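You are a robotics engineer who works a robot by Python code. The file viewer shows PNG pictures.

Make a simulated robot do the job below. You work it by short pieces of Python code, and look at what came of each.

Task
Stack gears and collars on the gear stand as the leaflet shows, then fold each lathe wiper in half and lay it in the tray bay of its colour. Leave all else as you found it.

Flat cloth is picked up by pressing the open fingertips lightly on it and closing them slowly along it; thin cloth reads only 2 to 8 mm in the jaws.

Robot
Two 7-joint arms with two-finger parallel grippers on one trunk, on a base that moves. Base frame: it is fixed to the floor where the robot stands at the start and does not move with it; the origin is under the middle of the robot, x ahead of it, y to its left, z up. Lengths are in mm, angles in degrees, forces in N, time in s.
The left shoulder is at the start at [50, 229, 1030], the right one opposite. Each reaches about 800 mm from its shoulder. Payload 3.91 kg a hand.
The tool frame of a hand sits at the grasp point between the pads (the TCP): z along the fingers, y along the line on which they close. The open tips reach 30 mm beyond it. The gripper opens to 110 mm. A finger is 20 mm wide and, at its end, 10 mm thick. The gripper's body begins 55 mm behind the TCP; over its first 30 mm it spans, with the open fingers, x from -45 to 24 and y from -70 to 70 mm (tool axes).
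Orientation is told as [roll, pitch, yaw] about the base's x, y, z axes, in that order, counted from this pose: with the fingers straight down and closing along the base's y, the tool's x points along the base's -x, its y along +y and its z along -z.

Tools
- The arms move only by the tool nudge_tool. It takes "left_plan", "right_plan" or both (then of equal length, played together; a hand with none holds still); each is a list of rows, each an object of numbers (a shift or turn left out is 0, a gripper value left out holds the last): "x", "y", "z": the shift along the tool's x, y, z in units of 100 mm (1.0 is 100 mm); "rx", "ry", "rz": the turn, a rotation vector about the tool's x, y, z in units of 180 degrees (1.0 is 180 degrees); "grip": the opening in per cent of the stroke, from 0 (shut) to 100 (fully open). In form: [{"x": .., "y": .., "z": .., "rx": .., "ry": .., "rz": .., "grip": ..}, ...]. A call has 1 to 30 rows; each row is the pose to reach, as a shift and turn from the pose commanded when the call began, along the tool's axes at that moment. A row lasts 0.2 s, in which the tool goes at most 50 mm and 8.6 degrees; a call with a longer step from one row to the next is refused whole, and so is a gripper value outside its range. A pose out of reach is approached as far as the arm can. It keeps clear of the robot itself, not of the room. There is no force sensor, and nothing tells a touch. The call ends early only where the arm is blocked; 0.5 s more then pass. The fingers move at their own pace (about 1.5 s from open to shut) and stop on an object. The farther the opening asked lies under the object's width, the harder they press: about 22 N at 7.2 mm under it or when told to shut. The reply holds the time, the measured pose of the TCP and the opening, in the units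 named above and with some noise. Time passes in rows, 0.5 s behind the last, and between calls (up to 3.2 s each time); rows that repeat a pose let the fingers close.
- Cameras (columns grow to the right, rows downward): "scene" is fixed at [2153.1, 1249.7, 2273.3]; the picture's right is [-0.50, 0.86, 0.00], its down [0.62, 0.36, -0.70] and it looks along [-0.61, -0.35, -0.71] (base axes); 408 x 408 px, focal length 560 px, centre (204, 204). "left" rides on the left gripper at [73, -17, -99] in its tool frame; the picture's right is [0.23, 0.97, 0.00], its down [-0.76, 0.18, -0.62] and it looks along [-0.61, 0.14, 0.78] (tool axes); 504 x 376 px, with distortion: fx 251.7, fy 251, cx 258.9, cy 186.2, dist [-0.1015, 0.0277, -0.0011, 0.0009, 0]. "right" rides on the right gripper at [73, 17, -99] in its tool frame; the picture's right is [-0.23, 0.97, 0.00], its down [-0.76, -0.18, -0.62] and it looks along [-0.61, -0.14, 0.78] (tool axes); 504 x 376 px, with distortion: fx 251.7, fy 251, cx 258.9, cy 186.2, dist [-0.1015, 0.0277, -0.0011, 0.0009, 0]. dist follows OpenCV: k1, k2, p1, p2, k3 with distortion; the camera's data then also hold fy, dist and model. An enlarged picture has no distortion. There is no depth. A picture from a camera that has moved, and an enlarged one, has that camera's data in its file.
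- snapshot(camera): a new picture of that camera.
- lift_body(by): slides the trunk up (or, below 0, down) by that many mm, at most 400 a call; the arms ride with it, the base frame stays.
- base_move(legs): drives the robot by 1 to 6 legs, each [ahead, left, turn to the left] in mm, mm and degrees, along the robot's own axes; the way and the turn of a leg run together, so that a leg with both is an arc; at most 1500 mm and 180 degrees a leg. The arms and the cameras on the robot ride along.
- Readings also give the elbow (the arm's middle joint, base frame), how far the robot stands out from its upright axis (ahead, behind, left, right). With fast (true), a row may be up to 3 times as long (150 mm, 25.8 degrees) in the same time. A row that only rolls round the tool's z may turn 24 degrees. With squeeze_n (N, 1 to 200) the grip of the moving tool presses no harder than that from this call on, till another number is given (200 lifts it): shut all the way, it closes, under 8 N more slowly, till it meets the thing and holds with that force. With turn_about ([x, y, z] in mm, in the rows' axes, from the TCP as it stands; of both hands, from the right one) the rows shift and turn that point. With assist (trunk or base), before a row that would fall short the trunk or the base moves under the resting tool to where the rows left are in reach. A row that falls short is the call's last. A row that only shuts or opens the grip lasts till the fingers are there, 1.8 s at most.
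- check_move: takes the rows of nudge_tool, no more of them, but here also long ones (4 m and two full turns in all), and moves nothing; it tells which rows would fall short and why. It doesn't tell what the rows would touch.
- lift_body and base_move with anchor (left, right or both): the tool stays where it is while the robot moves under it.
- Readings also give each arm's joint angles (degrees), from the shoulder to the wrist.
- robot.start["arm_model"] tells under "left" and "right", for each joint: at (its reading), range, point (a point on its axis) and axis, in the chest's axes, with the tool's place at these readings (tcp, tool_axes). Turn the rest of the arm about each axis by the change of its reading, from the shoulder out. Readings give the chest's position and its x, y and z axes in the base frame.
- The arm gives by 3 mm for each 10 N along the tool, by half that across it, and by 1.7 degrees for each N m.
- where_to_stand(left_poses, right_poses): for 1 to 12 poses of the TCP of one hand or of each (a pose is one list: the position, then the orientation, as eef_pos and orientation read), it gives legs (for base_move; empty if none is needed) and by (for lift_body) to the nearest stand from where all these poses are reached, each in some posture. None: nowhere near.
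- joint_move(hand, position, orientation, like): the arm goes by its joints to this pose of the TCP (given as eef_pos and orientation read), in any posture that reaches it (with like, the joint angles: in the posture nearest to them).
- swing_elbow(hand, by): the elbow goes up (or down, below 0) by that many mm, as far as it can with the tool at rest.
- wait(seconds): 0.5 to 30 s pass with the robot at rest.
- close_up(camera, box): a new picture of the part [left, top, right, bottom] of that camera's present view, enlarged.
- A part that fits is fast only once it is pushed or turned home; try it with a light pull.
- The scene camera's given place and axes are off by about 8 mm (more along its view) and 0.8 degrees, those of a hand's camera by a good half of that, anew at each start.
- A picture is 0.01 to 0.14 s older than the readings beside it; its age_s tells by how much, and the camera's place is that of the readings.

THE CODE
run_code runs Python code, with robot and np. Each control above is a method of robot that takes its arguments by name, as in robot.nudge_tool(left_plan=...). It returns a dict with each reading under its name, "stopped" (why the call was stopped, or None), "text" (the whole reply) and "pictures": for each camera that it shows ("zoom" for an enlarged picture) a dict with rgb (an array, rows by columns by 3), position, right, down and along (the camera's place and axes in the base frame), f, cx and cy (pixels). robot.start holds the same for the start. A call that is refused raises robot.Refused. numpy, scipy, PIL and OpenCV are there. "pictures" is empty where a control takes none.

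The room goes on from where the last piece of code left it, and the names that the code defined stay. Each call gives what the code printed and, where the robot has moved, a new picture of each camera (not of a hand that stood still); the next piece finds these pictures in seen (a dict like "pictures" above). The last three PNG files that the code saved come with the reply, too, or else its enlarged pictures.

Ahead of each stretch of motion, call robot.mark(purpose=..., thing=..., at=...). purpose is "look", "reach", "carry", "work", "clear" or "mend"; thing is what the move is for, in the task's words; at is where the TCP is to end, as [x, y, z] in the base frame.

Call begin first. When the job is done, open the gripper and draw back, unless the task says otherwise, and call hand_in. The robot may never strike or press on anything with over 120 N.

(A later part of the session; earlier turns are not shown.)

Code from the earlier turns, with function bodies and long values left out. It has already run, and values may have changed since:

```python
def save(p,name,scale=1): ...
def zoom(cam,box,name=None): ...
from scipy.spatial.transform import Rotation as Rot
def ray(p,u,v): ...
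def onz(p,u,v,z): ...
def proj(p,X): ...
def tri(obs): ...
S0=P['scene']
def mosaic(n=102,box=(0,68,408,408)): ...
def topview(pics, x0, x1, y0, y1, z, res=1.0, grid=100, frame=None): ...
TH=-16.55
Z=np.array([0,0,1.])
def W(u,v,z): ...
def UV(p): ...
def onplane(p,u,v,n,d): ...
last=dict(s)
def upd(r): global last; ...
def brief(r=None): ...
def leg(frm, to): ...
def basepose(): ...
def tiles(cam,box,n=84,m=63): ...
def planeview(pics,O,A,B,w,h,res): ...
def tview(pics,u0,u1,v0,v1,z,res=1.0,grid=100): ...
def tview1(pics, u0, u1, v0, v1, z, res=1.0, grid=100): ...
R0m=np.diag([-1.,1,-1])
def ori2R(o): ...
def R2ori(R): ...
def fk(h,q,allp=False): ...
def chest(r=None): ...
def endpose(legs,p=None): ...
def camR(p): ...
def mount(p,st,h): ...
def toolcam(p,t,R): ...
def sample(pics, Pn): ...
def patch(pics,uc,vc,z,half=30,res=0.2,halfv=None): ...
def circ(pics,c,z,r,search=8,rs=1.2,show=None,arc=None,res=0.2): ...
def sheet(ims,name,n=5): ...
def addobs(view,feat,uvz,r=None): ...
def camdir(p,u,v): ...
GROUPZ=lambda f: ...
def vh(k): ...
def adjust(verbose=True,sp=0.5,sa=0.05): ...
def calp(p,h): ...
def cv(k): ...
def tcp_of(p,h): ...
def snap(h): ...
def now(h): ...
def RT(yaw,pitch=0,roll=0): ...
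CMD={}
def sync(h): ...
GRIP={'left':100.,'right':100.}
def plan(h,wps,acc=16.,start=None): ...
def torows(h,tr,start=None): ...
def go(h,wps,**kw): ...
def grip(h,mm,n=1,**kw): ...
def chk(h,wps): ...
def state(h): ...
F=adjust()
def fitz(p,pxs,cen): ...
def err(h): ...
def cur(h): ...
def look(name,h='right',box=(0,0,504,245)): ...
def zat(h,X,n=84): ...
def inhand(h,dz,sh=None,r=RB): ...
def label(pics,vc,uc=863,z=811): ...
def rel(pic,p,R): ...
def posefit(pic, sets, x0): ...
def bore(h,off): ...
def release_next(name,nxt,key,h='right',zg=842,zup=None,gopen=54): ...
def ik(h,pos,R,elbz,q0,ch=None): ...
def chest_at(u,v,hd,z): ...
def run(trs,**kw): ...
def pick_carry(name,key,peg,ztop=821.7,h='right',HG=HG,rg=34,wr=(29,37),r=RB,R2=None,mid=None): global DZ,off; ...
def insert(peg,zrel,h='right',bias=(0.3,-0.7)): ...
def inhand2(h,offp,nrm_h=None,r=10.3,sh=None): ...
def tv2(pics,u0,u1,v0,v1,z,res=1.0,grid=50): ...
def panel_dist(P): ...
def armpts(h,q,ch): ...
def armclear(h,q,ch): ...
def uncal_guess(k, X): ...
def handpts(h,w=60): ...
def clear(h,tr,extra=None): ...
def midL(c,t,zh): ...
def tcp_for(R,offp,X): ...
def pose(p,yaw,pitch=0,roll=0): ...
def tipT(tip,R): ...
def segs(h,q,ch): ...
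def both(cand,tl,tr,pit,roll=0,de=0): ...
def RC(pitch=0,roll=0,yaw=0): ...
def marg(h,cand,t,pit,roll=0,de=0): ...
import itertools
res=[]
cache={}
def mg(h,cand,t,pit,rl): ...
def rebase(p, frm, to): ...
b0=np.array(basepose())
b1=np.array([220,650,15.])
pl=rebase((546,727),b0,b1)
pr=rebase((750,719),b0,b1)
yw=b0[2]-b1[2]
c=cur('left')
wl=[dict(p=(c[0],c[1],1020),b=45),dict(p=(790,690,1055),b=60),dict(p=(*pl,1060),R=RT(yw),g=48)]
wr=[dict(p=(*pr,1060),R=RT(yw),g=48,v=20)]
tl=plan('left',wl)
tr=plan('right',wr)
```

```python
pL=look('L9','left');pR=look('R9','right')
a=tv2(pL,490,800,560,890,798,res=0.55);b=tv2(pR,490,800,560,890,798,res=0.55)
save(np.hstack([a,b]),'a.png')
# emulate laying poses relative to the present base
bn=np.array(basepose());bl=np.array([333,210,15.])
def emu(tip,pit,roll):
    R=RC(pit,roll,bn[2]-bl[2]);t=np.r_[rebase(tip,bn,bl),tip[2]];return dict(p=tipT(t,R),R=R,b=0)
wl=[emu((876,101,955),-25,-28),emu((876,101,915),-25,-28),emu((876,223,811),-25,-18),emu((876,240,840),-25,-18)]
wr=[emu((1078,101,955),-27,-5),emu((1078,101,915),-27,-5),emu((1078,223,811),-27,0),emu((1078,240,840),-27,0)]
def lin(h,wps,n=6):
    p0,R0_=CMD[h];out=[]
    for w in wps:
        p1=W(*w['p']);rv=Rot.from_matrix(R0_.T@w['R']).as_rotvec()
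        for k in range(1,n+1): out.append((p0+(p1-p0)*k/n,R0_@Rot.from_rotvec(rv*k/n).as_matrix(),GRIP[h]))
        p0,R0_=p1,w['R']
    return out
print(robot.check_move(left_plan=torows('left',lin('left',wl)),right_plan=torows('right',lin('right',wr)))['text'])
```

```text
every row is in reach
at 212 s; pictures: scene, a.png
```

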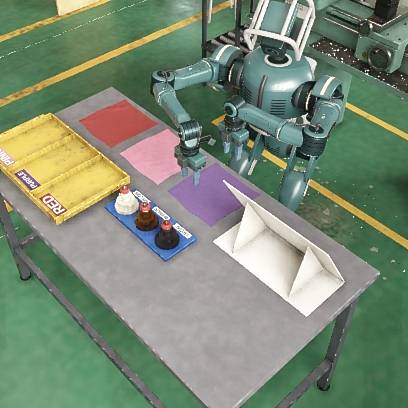

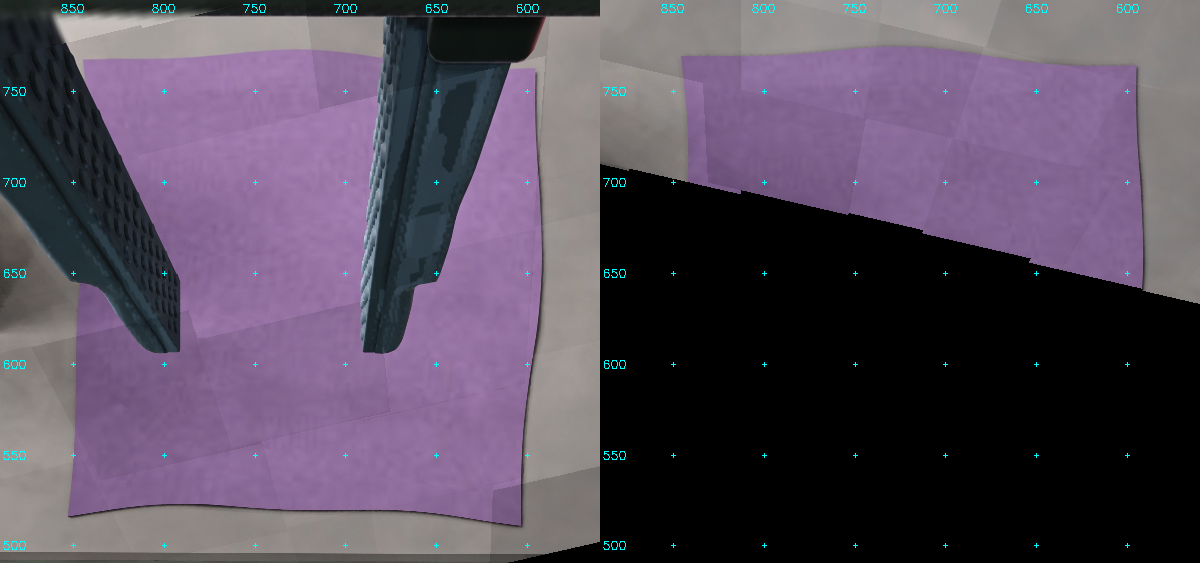

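```python
def go2(wl,wr,**kw):
    tl=plan('left',wl);tr=plan('right',wr)
    n=max(len(tl),len(tr))
    def rs(h,t):
        if len(t)==n: return t
        t=[(CMD[h][0],CMD[h][1],GRIP[h])]+t;out=[]
        for k in range(1,n+1):
            x=k*(len(t)-1)/n;i=min(int(x),len(t)-2);f=x-i
            out.append((t[i][0]+(t[i+1][0]-t[i][0])*f,t[i][1]@Rot.from_rotvec(Rot.from_matrix(t[i][1].T@t[i+1][1]).as_rotvec()*f).as_matrix(),t[i][2]+(t[i+1][2]-t[i][2])*f))
        return out
    return run({'left':rs('left',tl),'right':rs('right',tr)},**kw)
PL=np.array([543,726.8]);PR=np.array([750,719.3])
robot.mark(purpose='reach',thing='purple wiper',at=list(W(*PL,826)))
go2([dict(p=(*PL,840),R=RT(-2),b=4),dict(p=(*PL,826.5),v=6)],[dict(p=(*PR,840),R=RT(-2),b=4),dict(p=(*PR,826.5),v=6)])
state('left');state('right')
```

```text
left at [542.81 727.89 830.84] err [-0.19  1.09  4.34] rot [-0.   -0.26  0.08] w 48.4 q [87.1, 15.1, -99.7, 112.6, -96.8, 81.5, -98.5] elb [ 490.21 1017.7  1066.6 ] chest 1086.0 t 213.4
right at [749.71 720.16 830.57] err [-0.29  0.86  4.07] rot [-0.07 -0.19 -0.05] w 47.7 q [89.0, 17.2, -100.9, 74.2, -87.9, 79.0, -106.2] elb [ 638.83  448.76 1074.8 ] chest 1086.0 t 213.4
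at 213 s; pictures: scene, right, left
```

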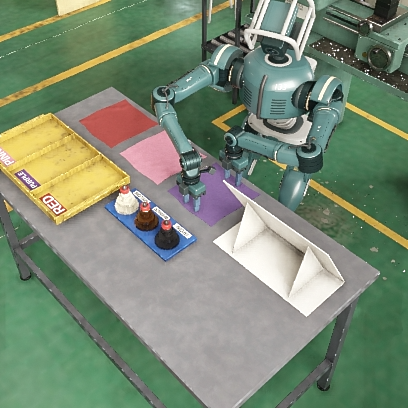

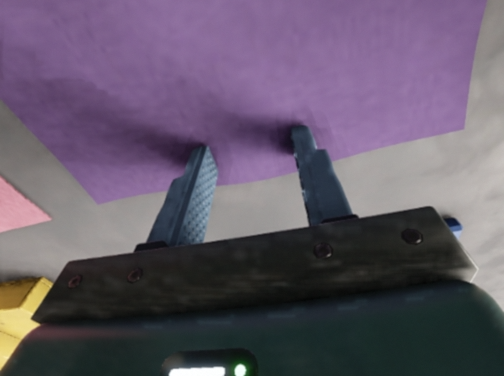

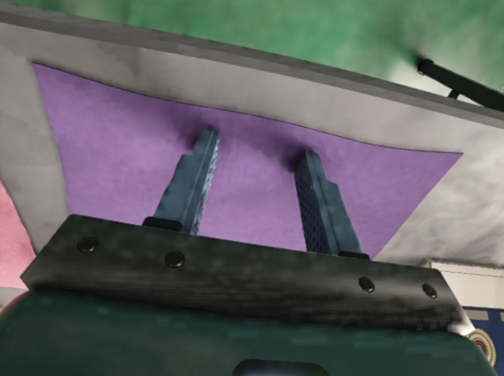

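```python
def pinch(dz=1.5,n=11):
    trs={}
    for h in('left','right'):
        p,R=CMD[h];g0=GRIP[h]
        trs[h]=[(p+Z*dz,R,g0*(1-k/n)) for k in range(1,n+1)]+[(p+Z*dz,R,0.)]*2
    run(trs);state('left');state('right')
robot.mark(purpose='work',thing='pinch the purple wiper on its middle line',at=list(W(*PL,828)))
pinch()
save(zoom('scene',[160,150,270,240]),'a.png',2)
```

```text
left at [542.82 727.15 831.78] err [-0.18  0.35  3.78] rot [-0.21 -0.26  0.11] w 2.5 q [87.1, 15.1, -99.5, 112.6, -96.8, 81.4, -98.5] elb [ 489.37 1018.08 1066.7 ] chest 1085.3 t 218.8
right at [749.64 721.36 830.81] err [-0.36  2.06  2.81] rot [-0.03 -0.23  0.07] w 2.5 q [89.1, 17.2, -100.9, 74.4, -88.0, 79.0, -106.2] elb [ 638.83  448.76 1074.8 ] chest 1085.3 t 218.8
at 219 s; pictures: scene, right, left, a.png
```

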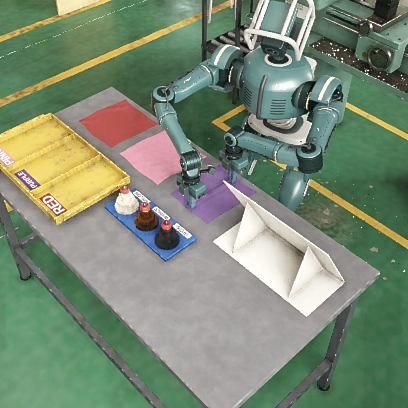

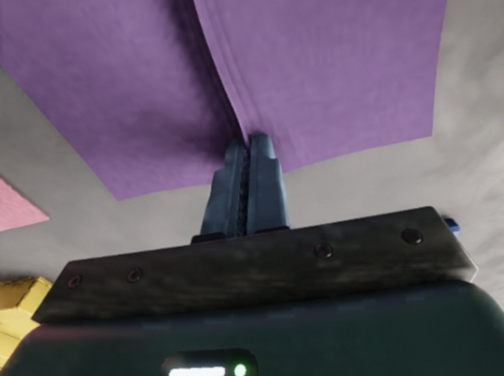

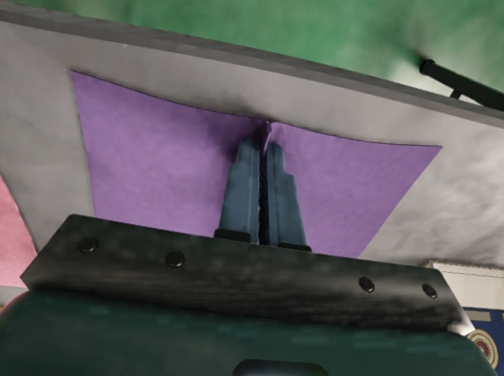

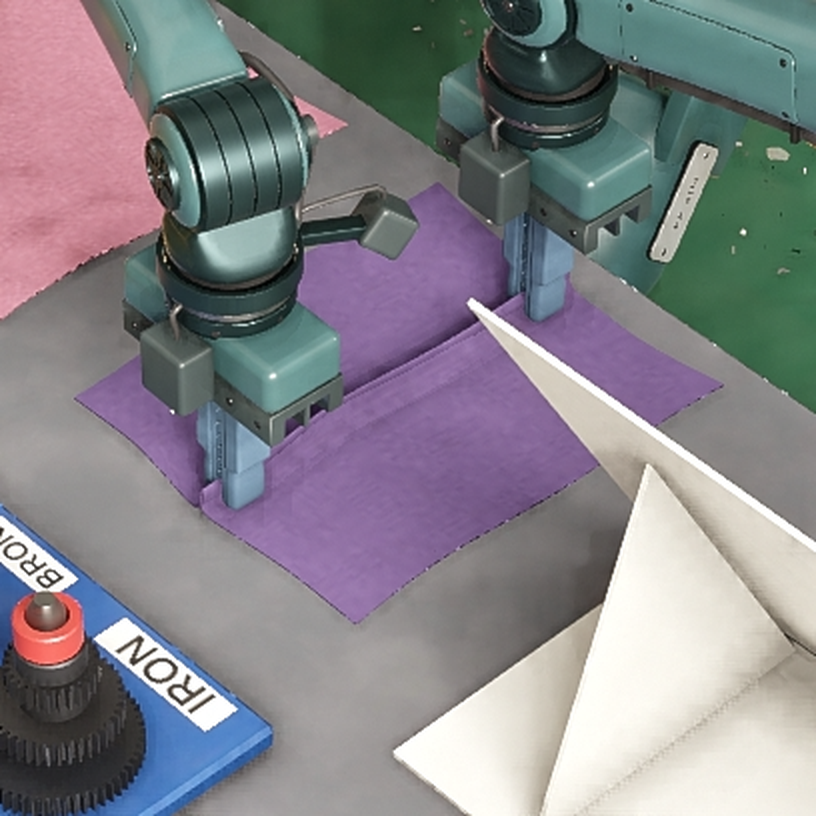

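```python
pl_=calp(seen['left'],'left');pr_=calp(seen['right'],'right')
print([UV(onz(pl_,*x,799)).round(1) for x in((71,70),(442,146))],[UV(onz(pr_,*x,799)).round(1) for x in((118,200),(433,135))])
robot.mark(purpose='work',thing='fold the purple wiper by lifting its middle line',at=list(W(*PL,990)))
go2([dict(p=(*PL,990),v=20)],[dict(p=(*PR,990),v=20)]);state('left');state('right')
save(zoom('scene',[150,125,280,235]),'a.png',2)
```

```text
[array([512.6, 622.5, 799. ]), array([515.2, 834.9, 799. ])] [array([763.6, 615.9, 799. ]), array([767.3, 828.5, 799. ])]
left at [544.78 727.52 990.84] err [1.78 0.72 0.84] rot [-0.   -0.19  0.11] w 2.3 q [102.6, 15.5, -83.8, 110.9, -75.4, 94.5, -100.2] elb [ 482.11 1020.4  1152.2 ] chest 1084.8 t 221.4
right at [750.49 719.49 990.82] err [0.49 0.19 0.82] rot [-0.14  0.18  0.1 ] w 2.5 q [103.7, 17.2, -94.0, 72.8, -77.4, 94.2, -107.7] elb [ 633.01  443.8  1154.9 ] chest 1084.8 t 221.4
at 222 s; pictures: scene, right, left, a.png
```

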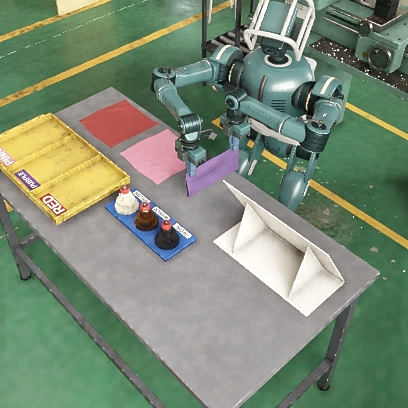

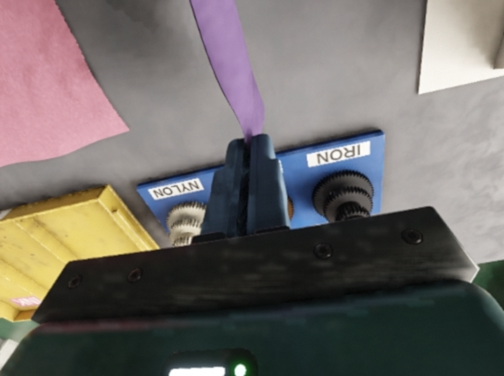

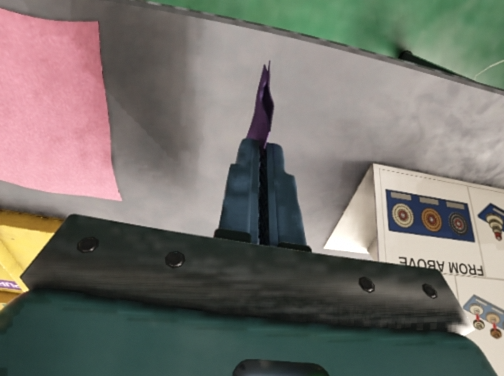

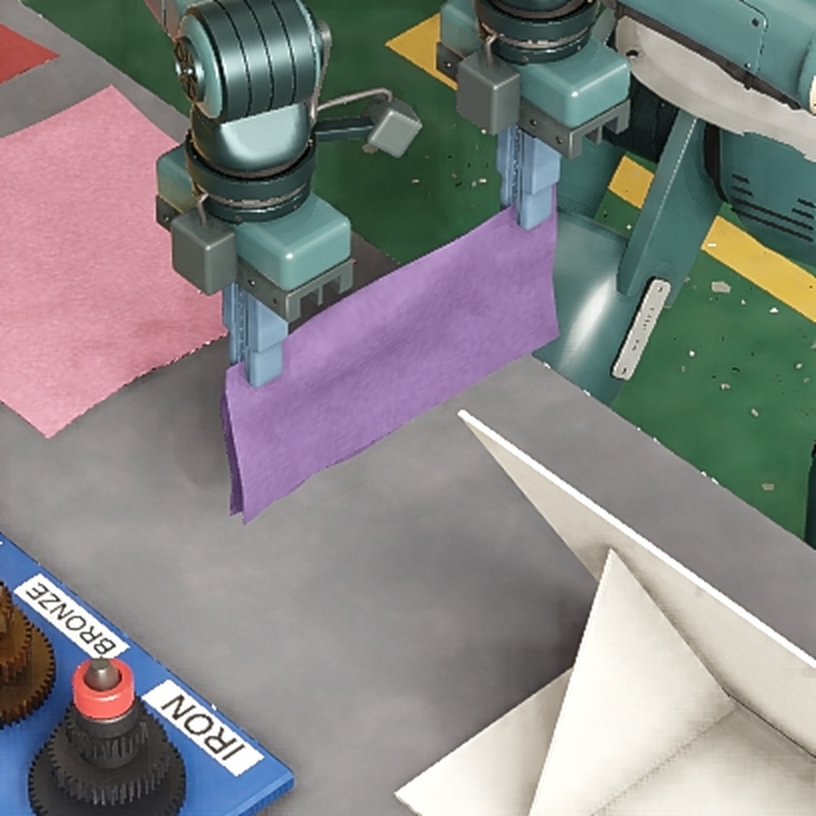

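```python
ims=[tv2(cv(k),815,1180,-130,490,805,res=0.6) for k in('L3','R8')]
save(np.vstack(ims),'a.png')
ims=[tv2(cv(k),815,1180,-130,490,805,res=0.6) for k in('L6','R3')]
save(np.vstack(ims),'b.png')
for k in('L3','R8','L6','R3'):print(k,UV(cv(k)[-1]['position']))
```

```text
L3 [1230.19  398.66 1357.49]
R8 [ 648.7   367.26 1248.48]
L6 [1164.16  404.83 1166.69]
R3 [1038.98  674.7  1370.18]
at 222 s; pictures: a.png, b.png
```

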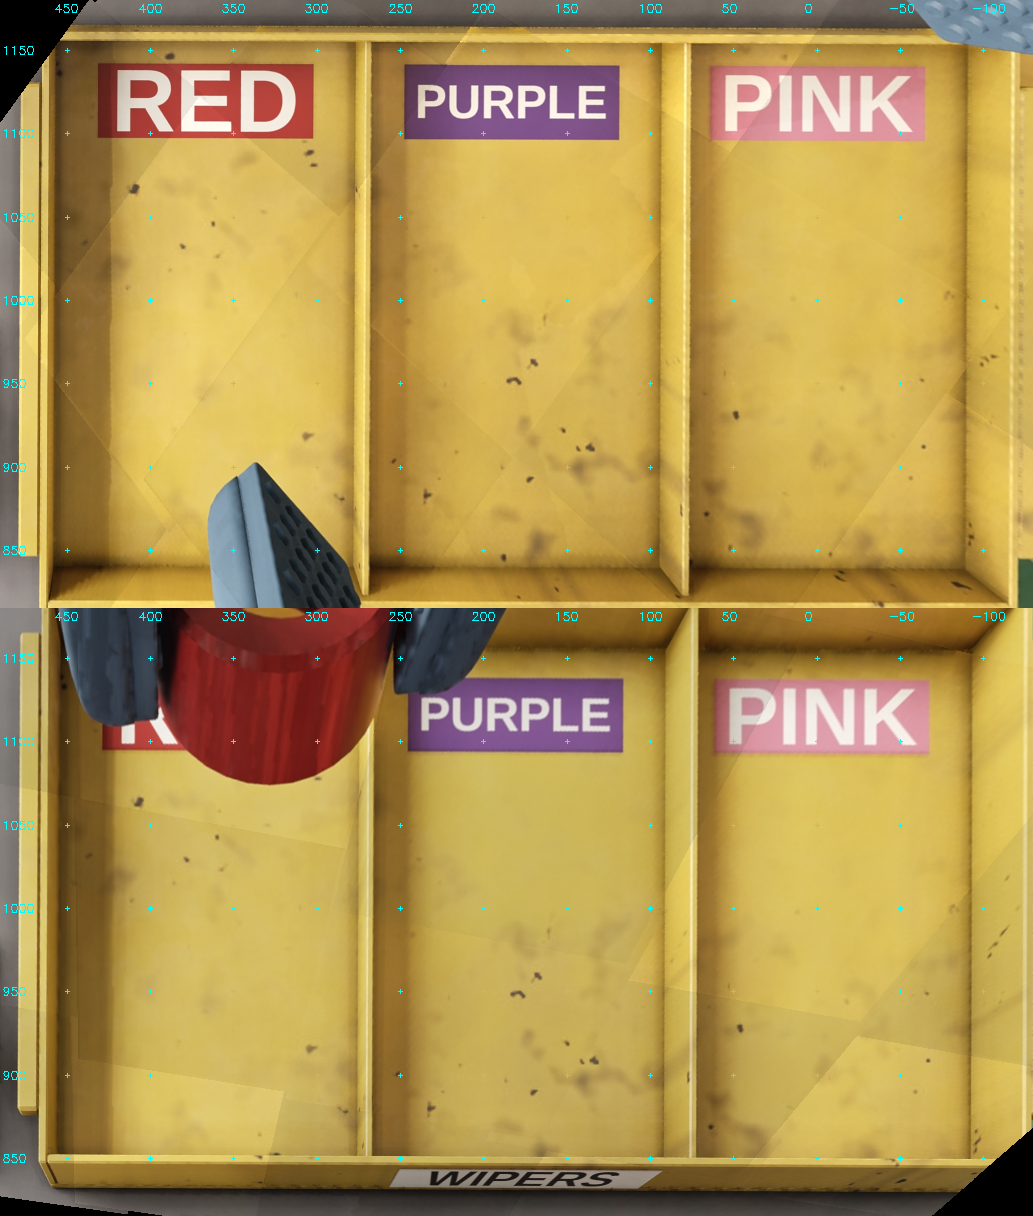

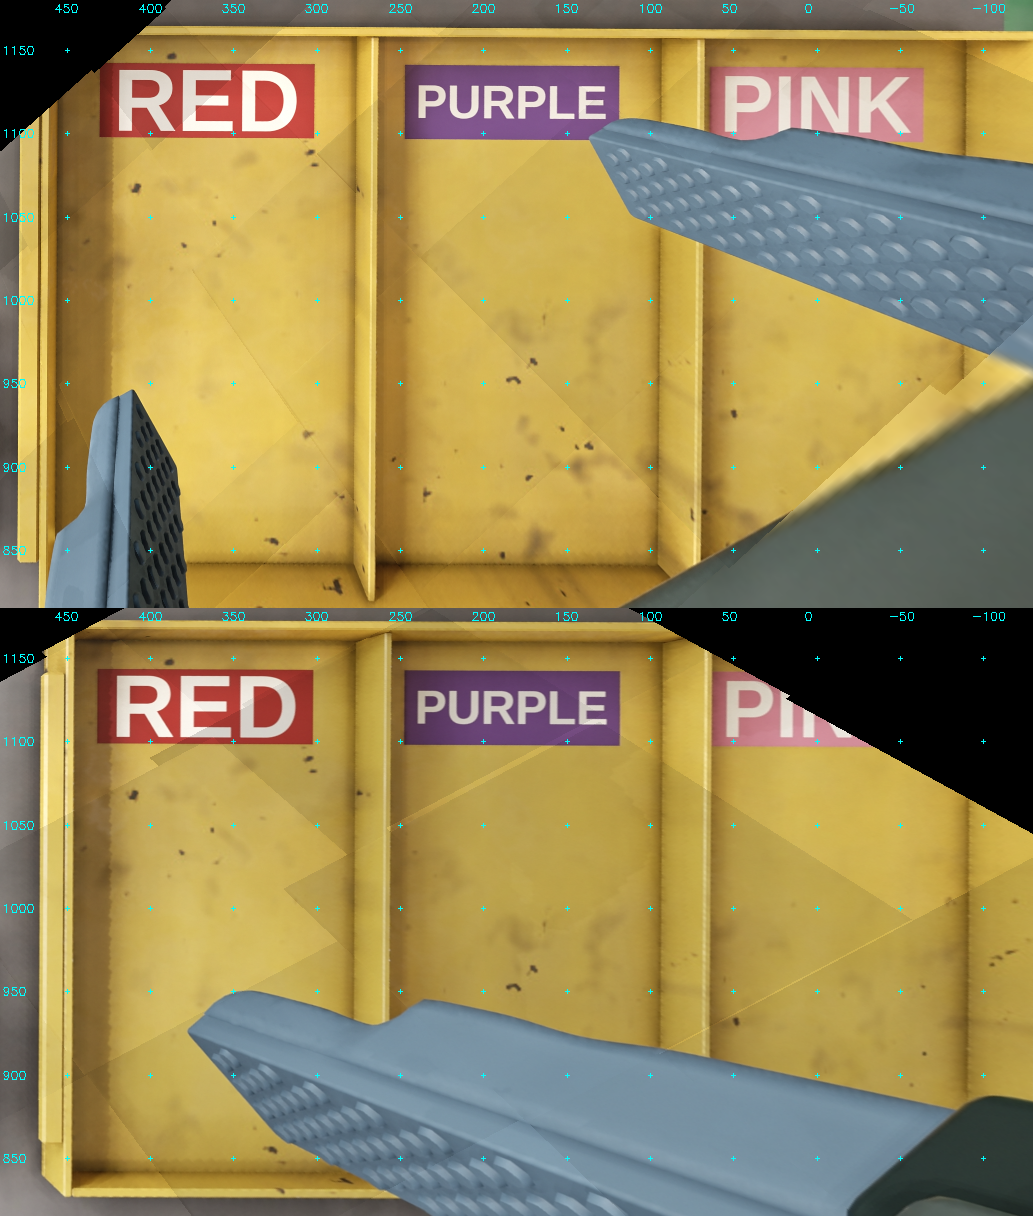

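```python
def tw(tip,pit,roll,**k): R=RC(pit,roll);return dict(p=tipT(tip,R),R=R,**k)
robot.mark(purpose='carry',thing='purple wiper',at=list(W(882,92,985)))
r=upd(robot.base_move(legs=[leg(basepose(),(331,208,15))]));brief()
sync('left');sync('right')
def tips(h): p,R=CMD[h];return UV(p+R[:,2]*30)
print(tips('left'),tips('right'))
def pair(keys,v=25,acc=10):
    """keys: list of (tipL,pitL,rollL,tipR,pitR,rollR,blend,speed). Both hands get the same timing."""
    # time the left hand's tip path, then map the same parameter to the right
    out={'left':[],'right':[]};K={}
    for h,i in(('left',0),('right',3)):
        K[h]=([tips(h)]+[np.array(k[i],float) for k in keys],[CMD[h][1]]+[k[i+1] for k in keys])
    n=len(keys);ss=np.linspace(0,n,300*n+1);seg=np.minimum(ss.astype(int),n-1);fr=ss-seg;pos={}
    Ls=np.linalg.norm(np.diff(K['left'][0],axis=0),axis=1)
    for h in K:
        P_=np.array(K[h][0]);p=P_[seg]+(P_[seg+1]-P_[seg])*fr[:,None]
        for i in range(1,n):
            b=keys[i-1][6];a0=min(b/max(Ls[i-1],1e-6),.5);a1=min(b/max(Ls[i],1e-6),.5)
            A=P_[i]+(P_[i-1]-P_[i])*a0;B=P_[i]+(P_[i+1]-P_[i])*a1;m=(ss>=i-a0)&(ss<=i+a1)
            t=np.where(ss[m]<i,.5*(ss[m]-(i-a0))/a0,.5+.5*(ss[m]-i)/a1)[:,None];p[m]=(1-t)**2*A+2*t*(1-t)*P_[i]+t*t*B
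        pos[h]=p
    rv={h:[Rot.from_matrix(K[h][1][i].T@K[h][1][i+1]).as_rotvec() for i in range(n)] for h in K}
    ang=np.array([max(np.degrees(np.linalg.norm(rv[h][i])) for h in K) for i in range(n)])
    ds=np.maximum(np.maximum(*[np.linalg.norm(np.diff(pos[h],axis=0),axis=1) for h in K]),np.maximum(ang[seg[:-1]]/300*4,1e-6))
    vm=np.array([keys[i][7] for i in seg],float);vm[0]=vm[-1]=0
    for i in range(1,len(vm)): vm[i]=min(vm[i],np.sqrt(vm[i-1]**2+2*acc*ds[i-1]))
    for i in range(len(vm)-2,-1,-1): vm[i]=min(vm[i],np.sqrt(vm[i+1]**2+2*acc*ds[i]))
    T=np.r_[0,np.cumsum(2*ds/np.maximum(vm[1:]+vm[:-1],1e-6))];N=int(np.ceil(T[-1]))
    for k in range(1,N+1):
        x=np.interp(T[-1]*k/N,T,ss);i=min(int(x),n-1);f=x-i
        for h in K:
            R=K[h][1][i]@Rot.from_rotvec(rv[h][i]*f).as_matrix();t=np.array([np.interp(x,ss,pos[h][:,j]) for j in range(3)])
            g=keys[i][2] if keys[i][2] is not None else None
            out[h].append((W(*t)-R[:,2]*30,R,GRIP[h] if g is None else g/1.1))
    return out
def key(v,z,rl,rr,b=12,sp=14,uL=882,uR=1086,pl=-25,pr=-28,g=None): return ((uL,v,z),RC(pl,rl),g,(uR,v,z),RC(pr,rr),g,b,sp)
tr=pair([key(92,956,-28,-5,sp=28)],acc=6);print(len(tr['left']))
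run(tr);state('left');state('right')
save(zoom('scene',[20,70,170,220]),'a.png',2)
```

```text
left uvz [656.69 290.39 991.1 ] ori [0.1, -0.2, -18.1] w 2.3 q [102.5, 15.6, -83.9, 110.9, -75.5, 94.5, -100.2] elb [ 591.23  584.74 1152.4 ]
right uvz [861.36 283.4  989.7 ] ori [-0.3, 0.2, -18.2] w 2.5 q [103.7, 17.2, -94.0, 72.9, -77.5, 94.1, -107.7] elb [ 745.65    7.51 1153.8 ]
base uv [335.97 209.06] hd 15.0 chest z 1086.1 t 226.1 stopped None
[656.24 291.03 960.61] [863.79 283.88 957.6 ]
16
left at [870.92 104.74 980.48] err [ 1.6  -0.02  0.47] rot [ 0.13 -0.31 -0.21] w 2.3 q [93.2, -12.1, -84.7, 65.2, -101.2, 60.5, -108.8] elb [ 631.96  440.67 1103.3 ] chest 1086.1 t 229.9
right at [1069.47   95.07  983.56] err [-2.45  0.76  1.17] rot [-0.09  0.08 -0.22] w 2.5 q [101.9, 31.8, -100.6, 57.9, -101.4, 74.0, -137.8] elb [ 739.16  -68.59 1138.4 ] chest 1086.1 t 229.9
at 230 s; pictures: scene, right, left, a.png
```

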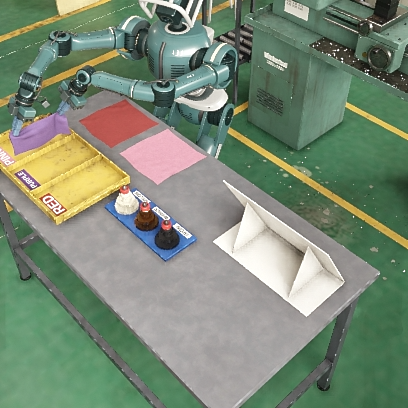

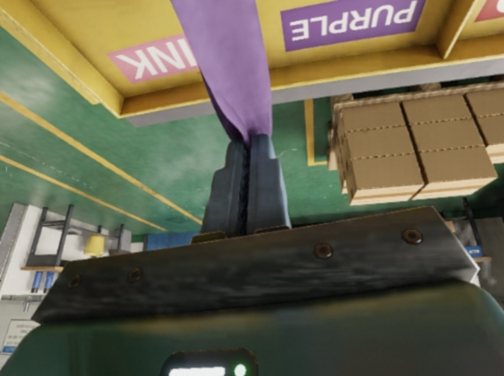

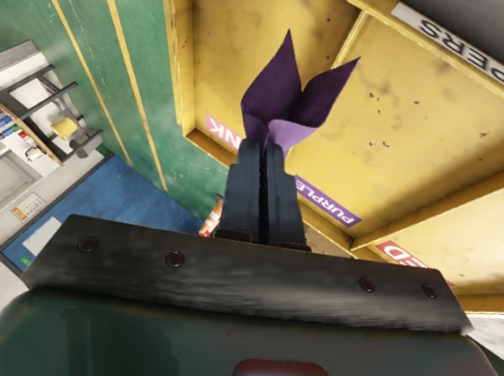

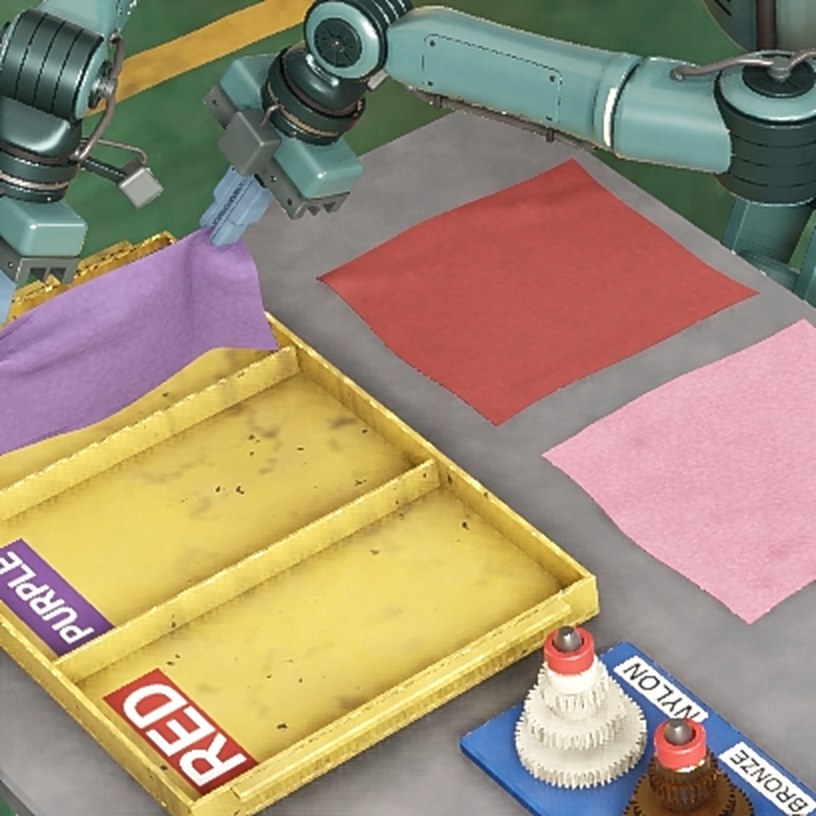

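```python
pl_=calp(seen['left'],'left')
zs=zoom('scene',[0,95,90,185]);save(zs,'a.png',2)
for px in((290,30),(360,57)):
    print([UV(onz(pl_,*px,z)).round() for z in(845,855,865)])
# scene camera offset, from known points
print(proj(S0,W(*F['pegN'])),proj(S0,W(840,92,829)),proj(S0,W(840,276,829)),proj(S0,W(838,460,835)))
save(zoom('left',[200,10,400,170]),'b.png',1.5)
```

```text
[array([875.,  46., 845.]), array([869.,  50., 855.]), array([863.,  53., 865.])]
[array([864., 105., 845.]), array([859., 106., 855.]), array([854., 107., 865.])]
[[122.91 183.5 ]] [[ 72.38 130.53]] [[ 98.52 151.45]] [[127.21 172.81]]
at 232 s; pictures: a.png, b.png
```

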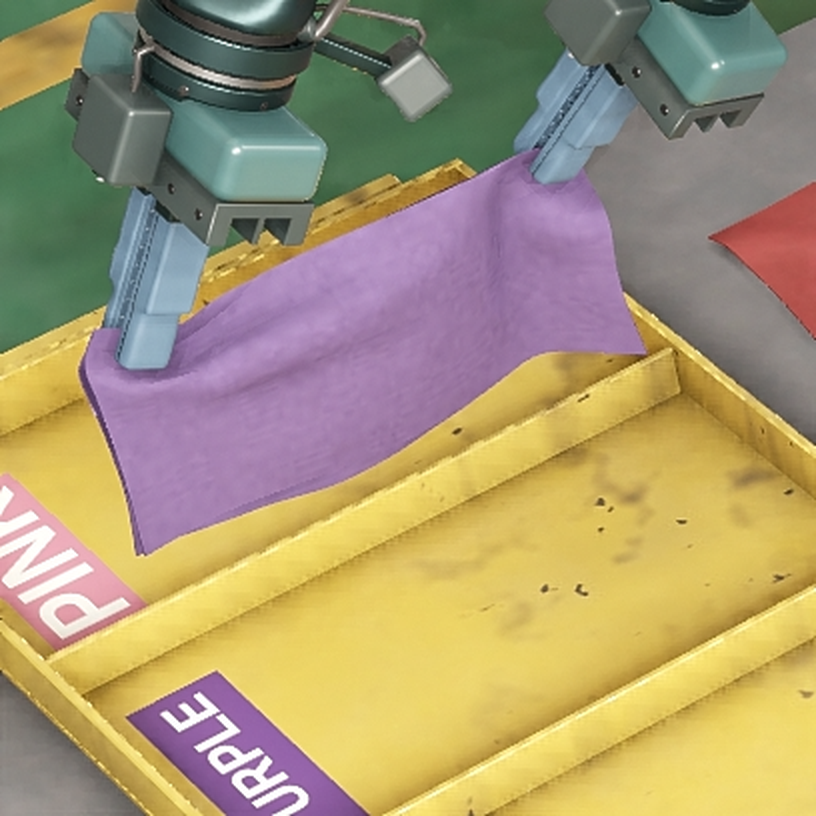

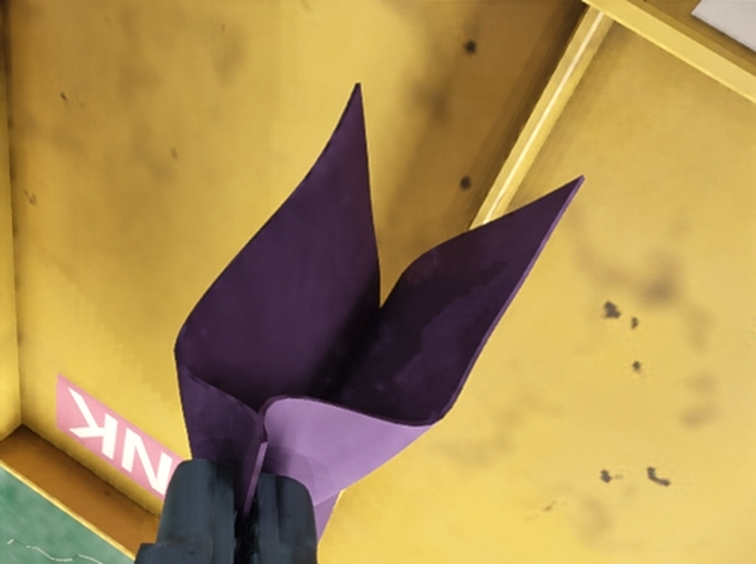

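```python
def key2(vL,vR,z,rl,rr,pl,pr,b=12,sp=14,uL=881,uR=1087,g=None): return ((uL,vL,z),RC(pl,rl),g,(uR,vR,z),RC(pr,rr),g,b,sp)
keys=[key2(68,76,945,-28,-5,-24,-28,b=12),key2(72,78,914,-28,-5,-23,-28,b=14),key2(135,135,890,-25,-5,-20,-27,b=25),key2(180,180,846,-21,-4,-17,-26,b=25),key2(223,223,813,-17,-3,-15,-25)]
tr=pair(keys,acc=6);print(len(tr['left']))
robot.mark(purpose='carry',thing='lay the purple wiper in the PURPLE bay',at=list(W(*UV(tr['left'][-1][0]))))
run(tr);state('left');state('right')
save(zoom('scene',[0,95,130,225]),'a.png',2)
```

```text
20
left at [874.   233.14 840.75] err [0.77 1.66 0.04] rot [-0.02 -0.15  0.18] w 2.3 q [82.9, 0.7, -92.6, 67.5, -97.8, 62.4, -124.8] elb [ 626.8   509.97 1046.7 ] chest 1086.1 t 236.6
right at [1071.84  224.99  842.62] err [-2.48  0.57  2.47] rot [-0.21  0.2  -0.23] w 2.5 q [85.7, 6.2, -100.2, 28.7, -101.8, 63.9, -137.3] elb [ 743.27   67.83 1057.6 ] chest 1086.1 t 236.6
at 237 s; pictures: scene, right, left, a.png
```

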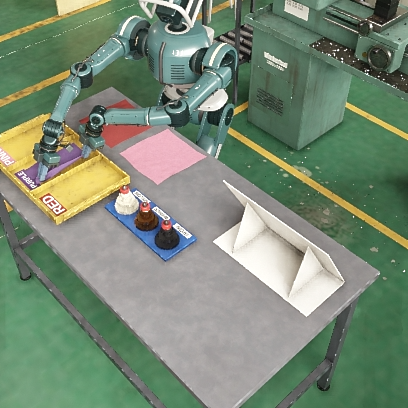

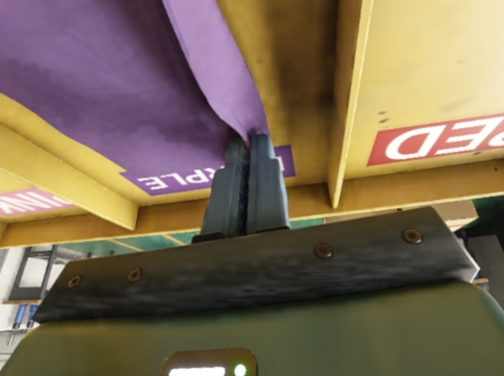

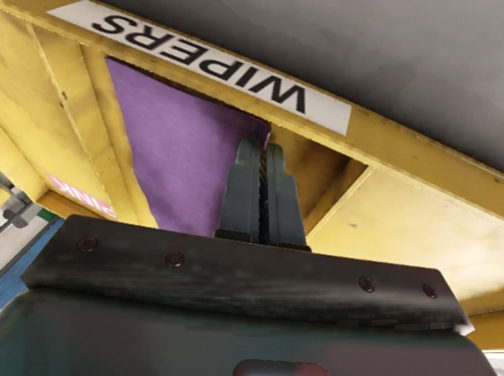

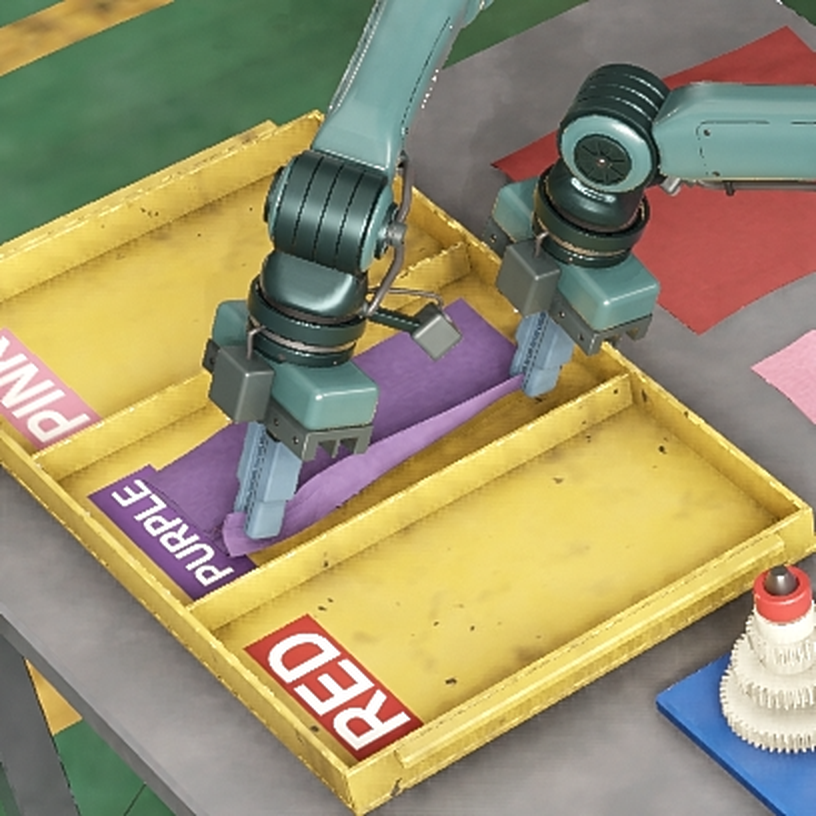

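```python
run(pair([key2(233,234,811,-20,-5,-15,-27,sp=8,uR=1089)],acc=6))
robot.mark(purpose='clear',thing='purple wiper',at=list(W(874,262,930)))
run({h:[(CMD[h][0],CMD[h][1],16/1.1)] for h in('left','right')})
keys=[key2(238,239,820,-20,-5,-15,-27,b=6,sp=8,uR=1089),key2(250,251,833,-20,-3,-15,-28,b=8,sp=10,uR=1089),key2(250,245,900,-15,0,-15,-28,sp=30,uL=870,uR=1075)]
run(pair(keys,acc=10));state('left');state('right')
save(zoom('scene',[0,95,130,225]),'a.png',2)
```

```text
left at [861.37 257.14 927.84] err [-0.86 -0.36 -0.15] rot [-0.17 -0.17 -0.01] w 16.6 q [91.5, 5.7, -88.3, 74.7, -92.8, 71.2, -123.5] elb [ 620.23  536.29 1096.1 ] chest 1086.1 t 240.1
right at [1058.21  244.8   928.57] err [-2.71 -0.2   2.08] rot [ 0.03 -0.09 -0.13] w 16.7 q [94.8, 12.1, -99.5, 44.7, -102.4, 69.0, -128.3] elb [ 747.77   38.29 1106.9 ] chest 1086.1 t 240.1
at 240 s; pictures: scene, right, left, a.png
```

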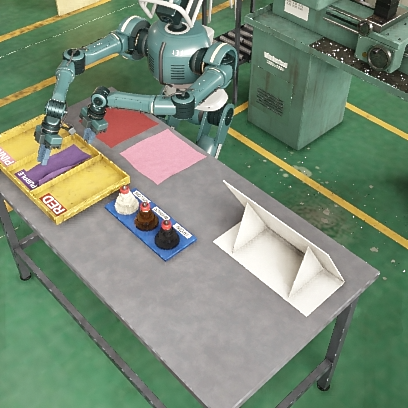

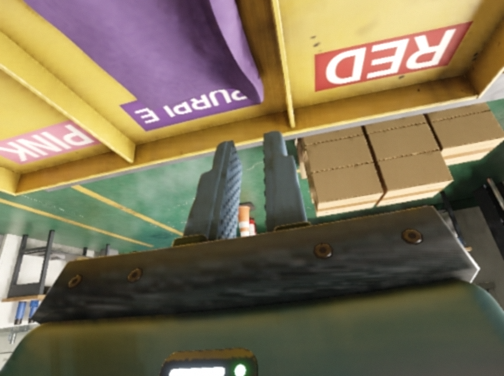

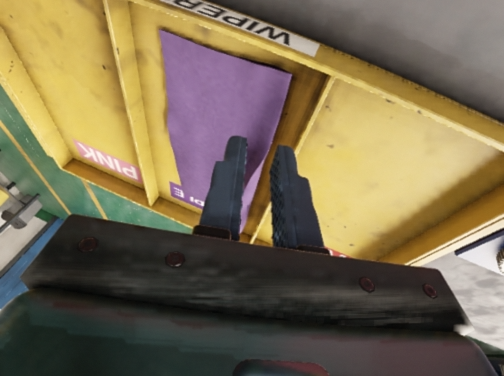

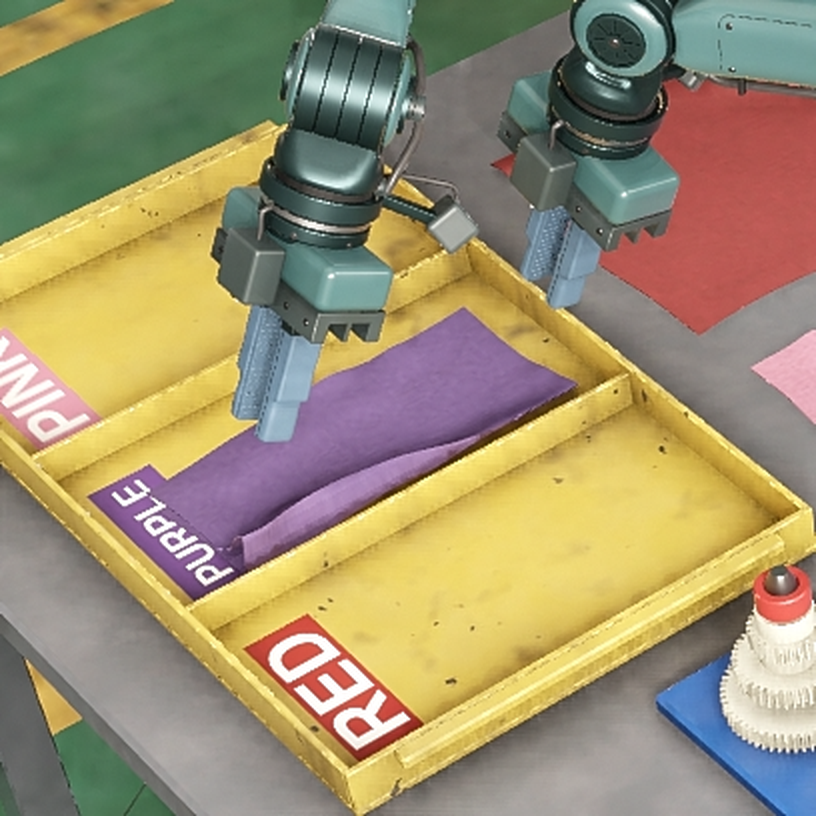

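```python
pL=look('L10','left');pR=look('R10','right')
a=tv2(pL,835,1165,85,285,805,res=0.5);b=tv2(pR,835,1165,85,285,805,res=0.5)
save(np.hstack([a,b]),'a.png')
save(zoom('right',[120,0,300,135]),'b.png',2)
save(zoom('scene',[28,138,96,206]),'c.png',2)
print(UV(pL[-1]['position']),UV(pR[-1]['position']))
```

```text
[ 762.54  260.92 1004.05] [946.24 266.44 981.55]
at 240 s; pictures: a.png, b.png, c.png
```

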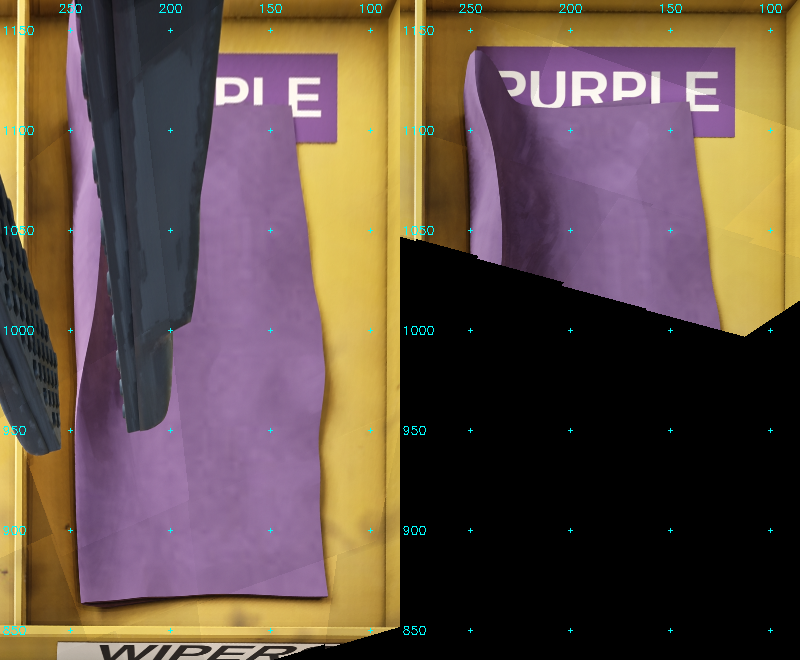

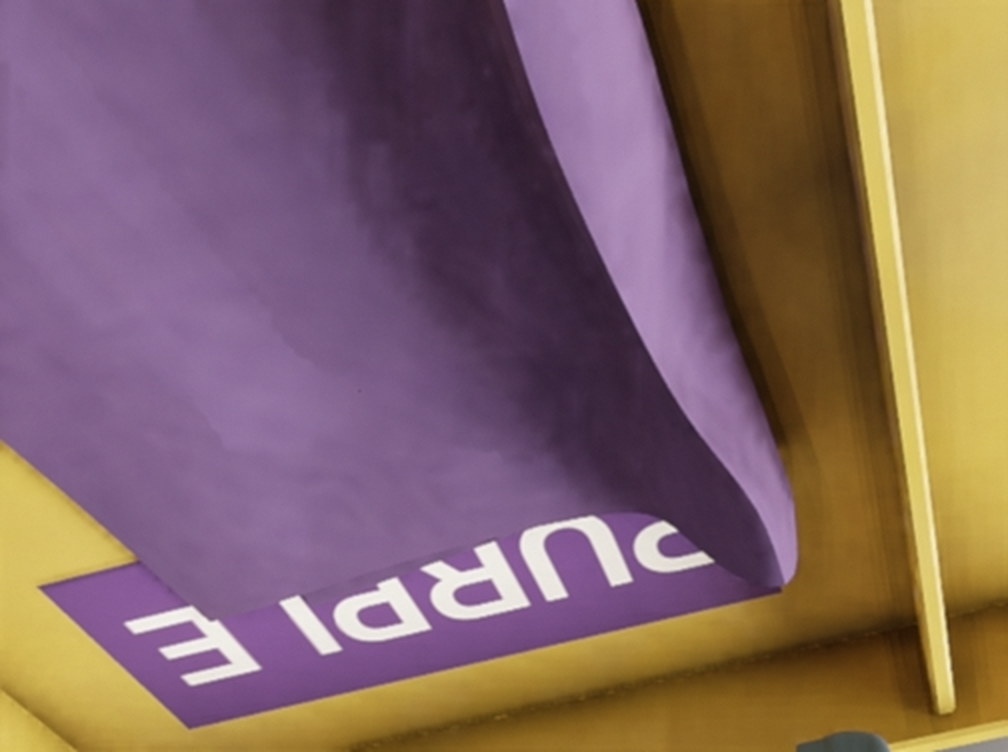

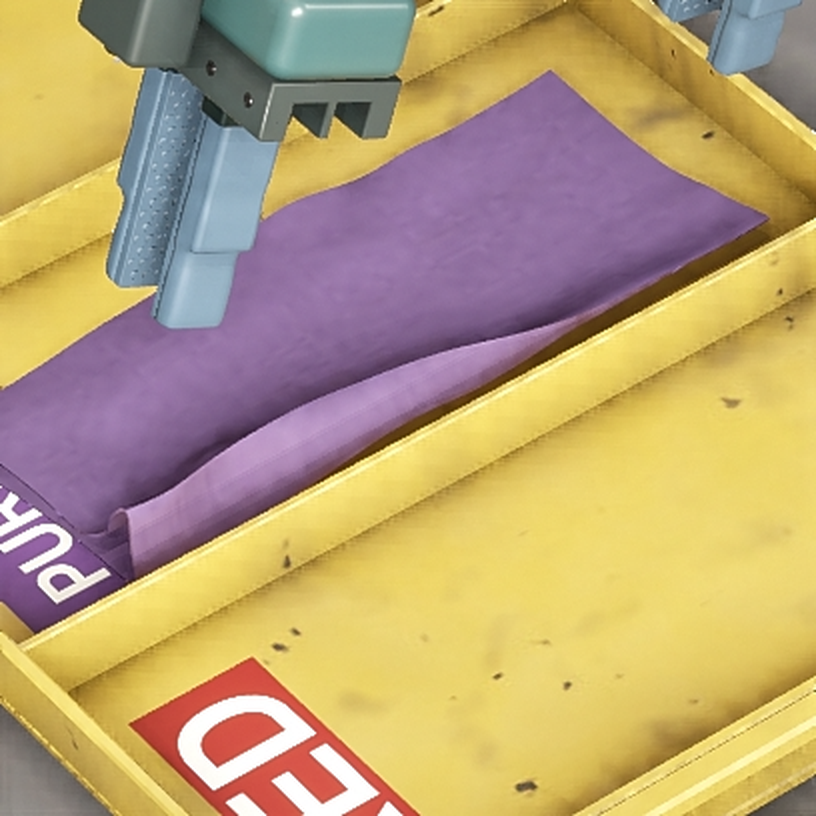

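```python
robot.mark(purpose='work',thing='smooth the purple wiper\'s fold',at=list(W(1062,254,840)))
go('right',[tw((1076,205,850),-28,-4,g=0,b=25,v=25),tw((1076,208,813),-28,-4,b=8,v=15),tw((1076,253,812),-28,-4,b=4,v=10),tw((1070,252,850),-28,-3,b=10,v=20),tw((1060,245,900),-28,0)])
state('right')
save(zoom('scene',[28,138,96,206]),'c.png',2)
```

```text
right at [1043.18  245.05  928.89] err [-2.74  0.05  2.4 ] rot [ 0.27  0.07 -0.21] w 0.3 q [95.5, 14.8, -99.8, 51.5, -103.4, 69.8, -124.0] elb [ 751.86   24.17 1108.3 ] chest 1086.1 t 243.5
at 244 s; pictures: scene, right, c.png
```

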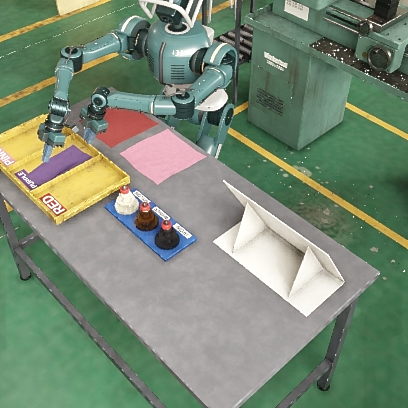

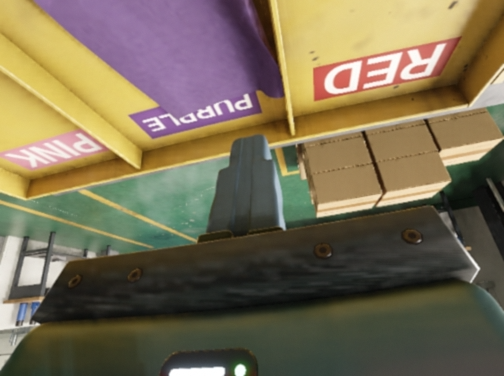

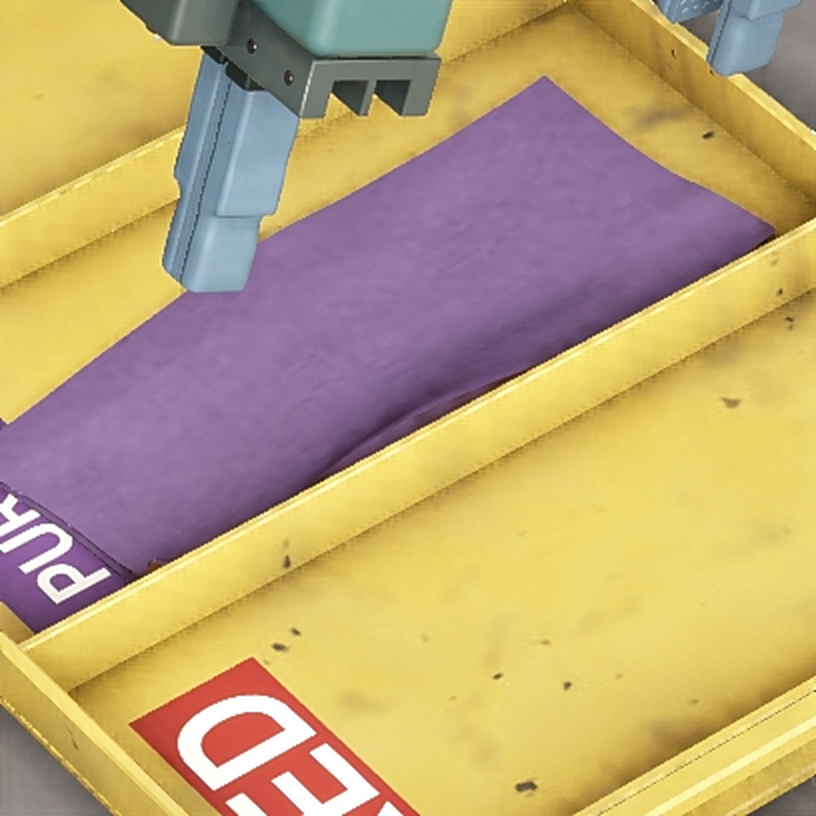

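```python
pL=look('L11','left');pR=look('R11','right')
a=tv2(pL,835,1165,85,295,805,res=0.5);b=tv2(pR,835,1165,85,295,805,res=0.5)
save(np.hstack([a,b]),'a.png')
save(zoom('right',[120,0,300,135]),'b.png',2)
save(zoom('left',[150,20,320,150]),'c.png',2)
```

```text
at 244 s; pictures: a.png, b.png, c.png
```

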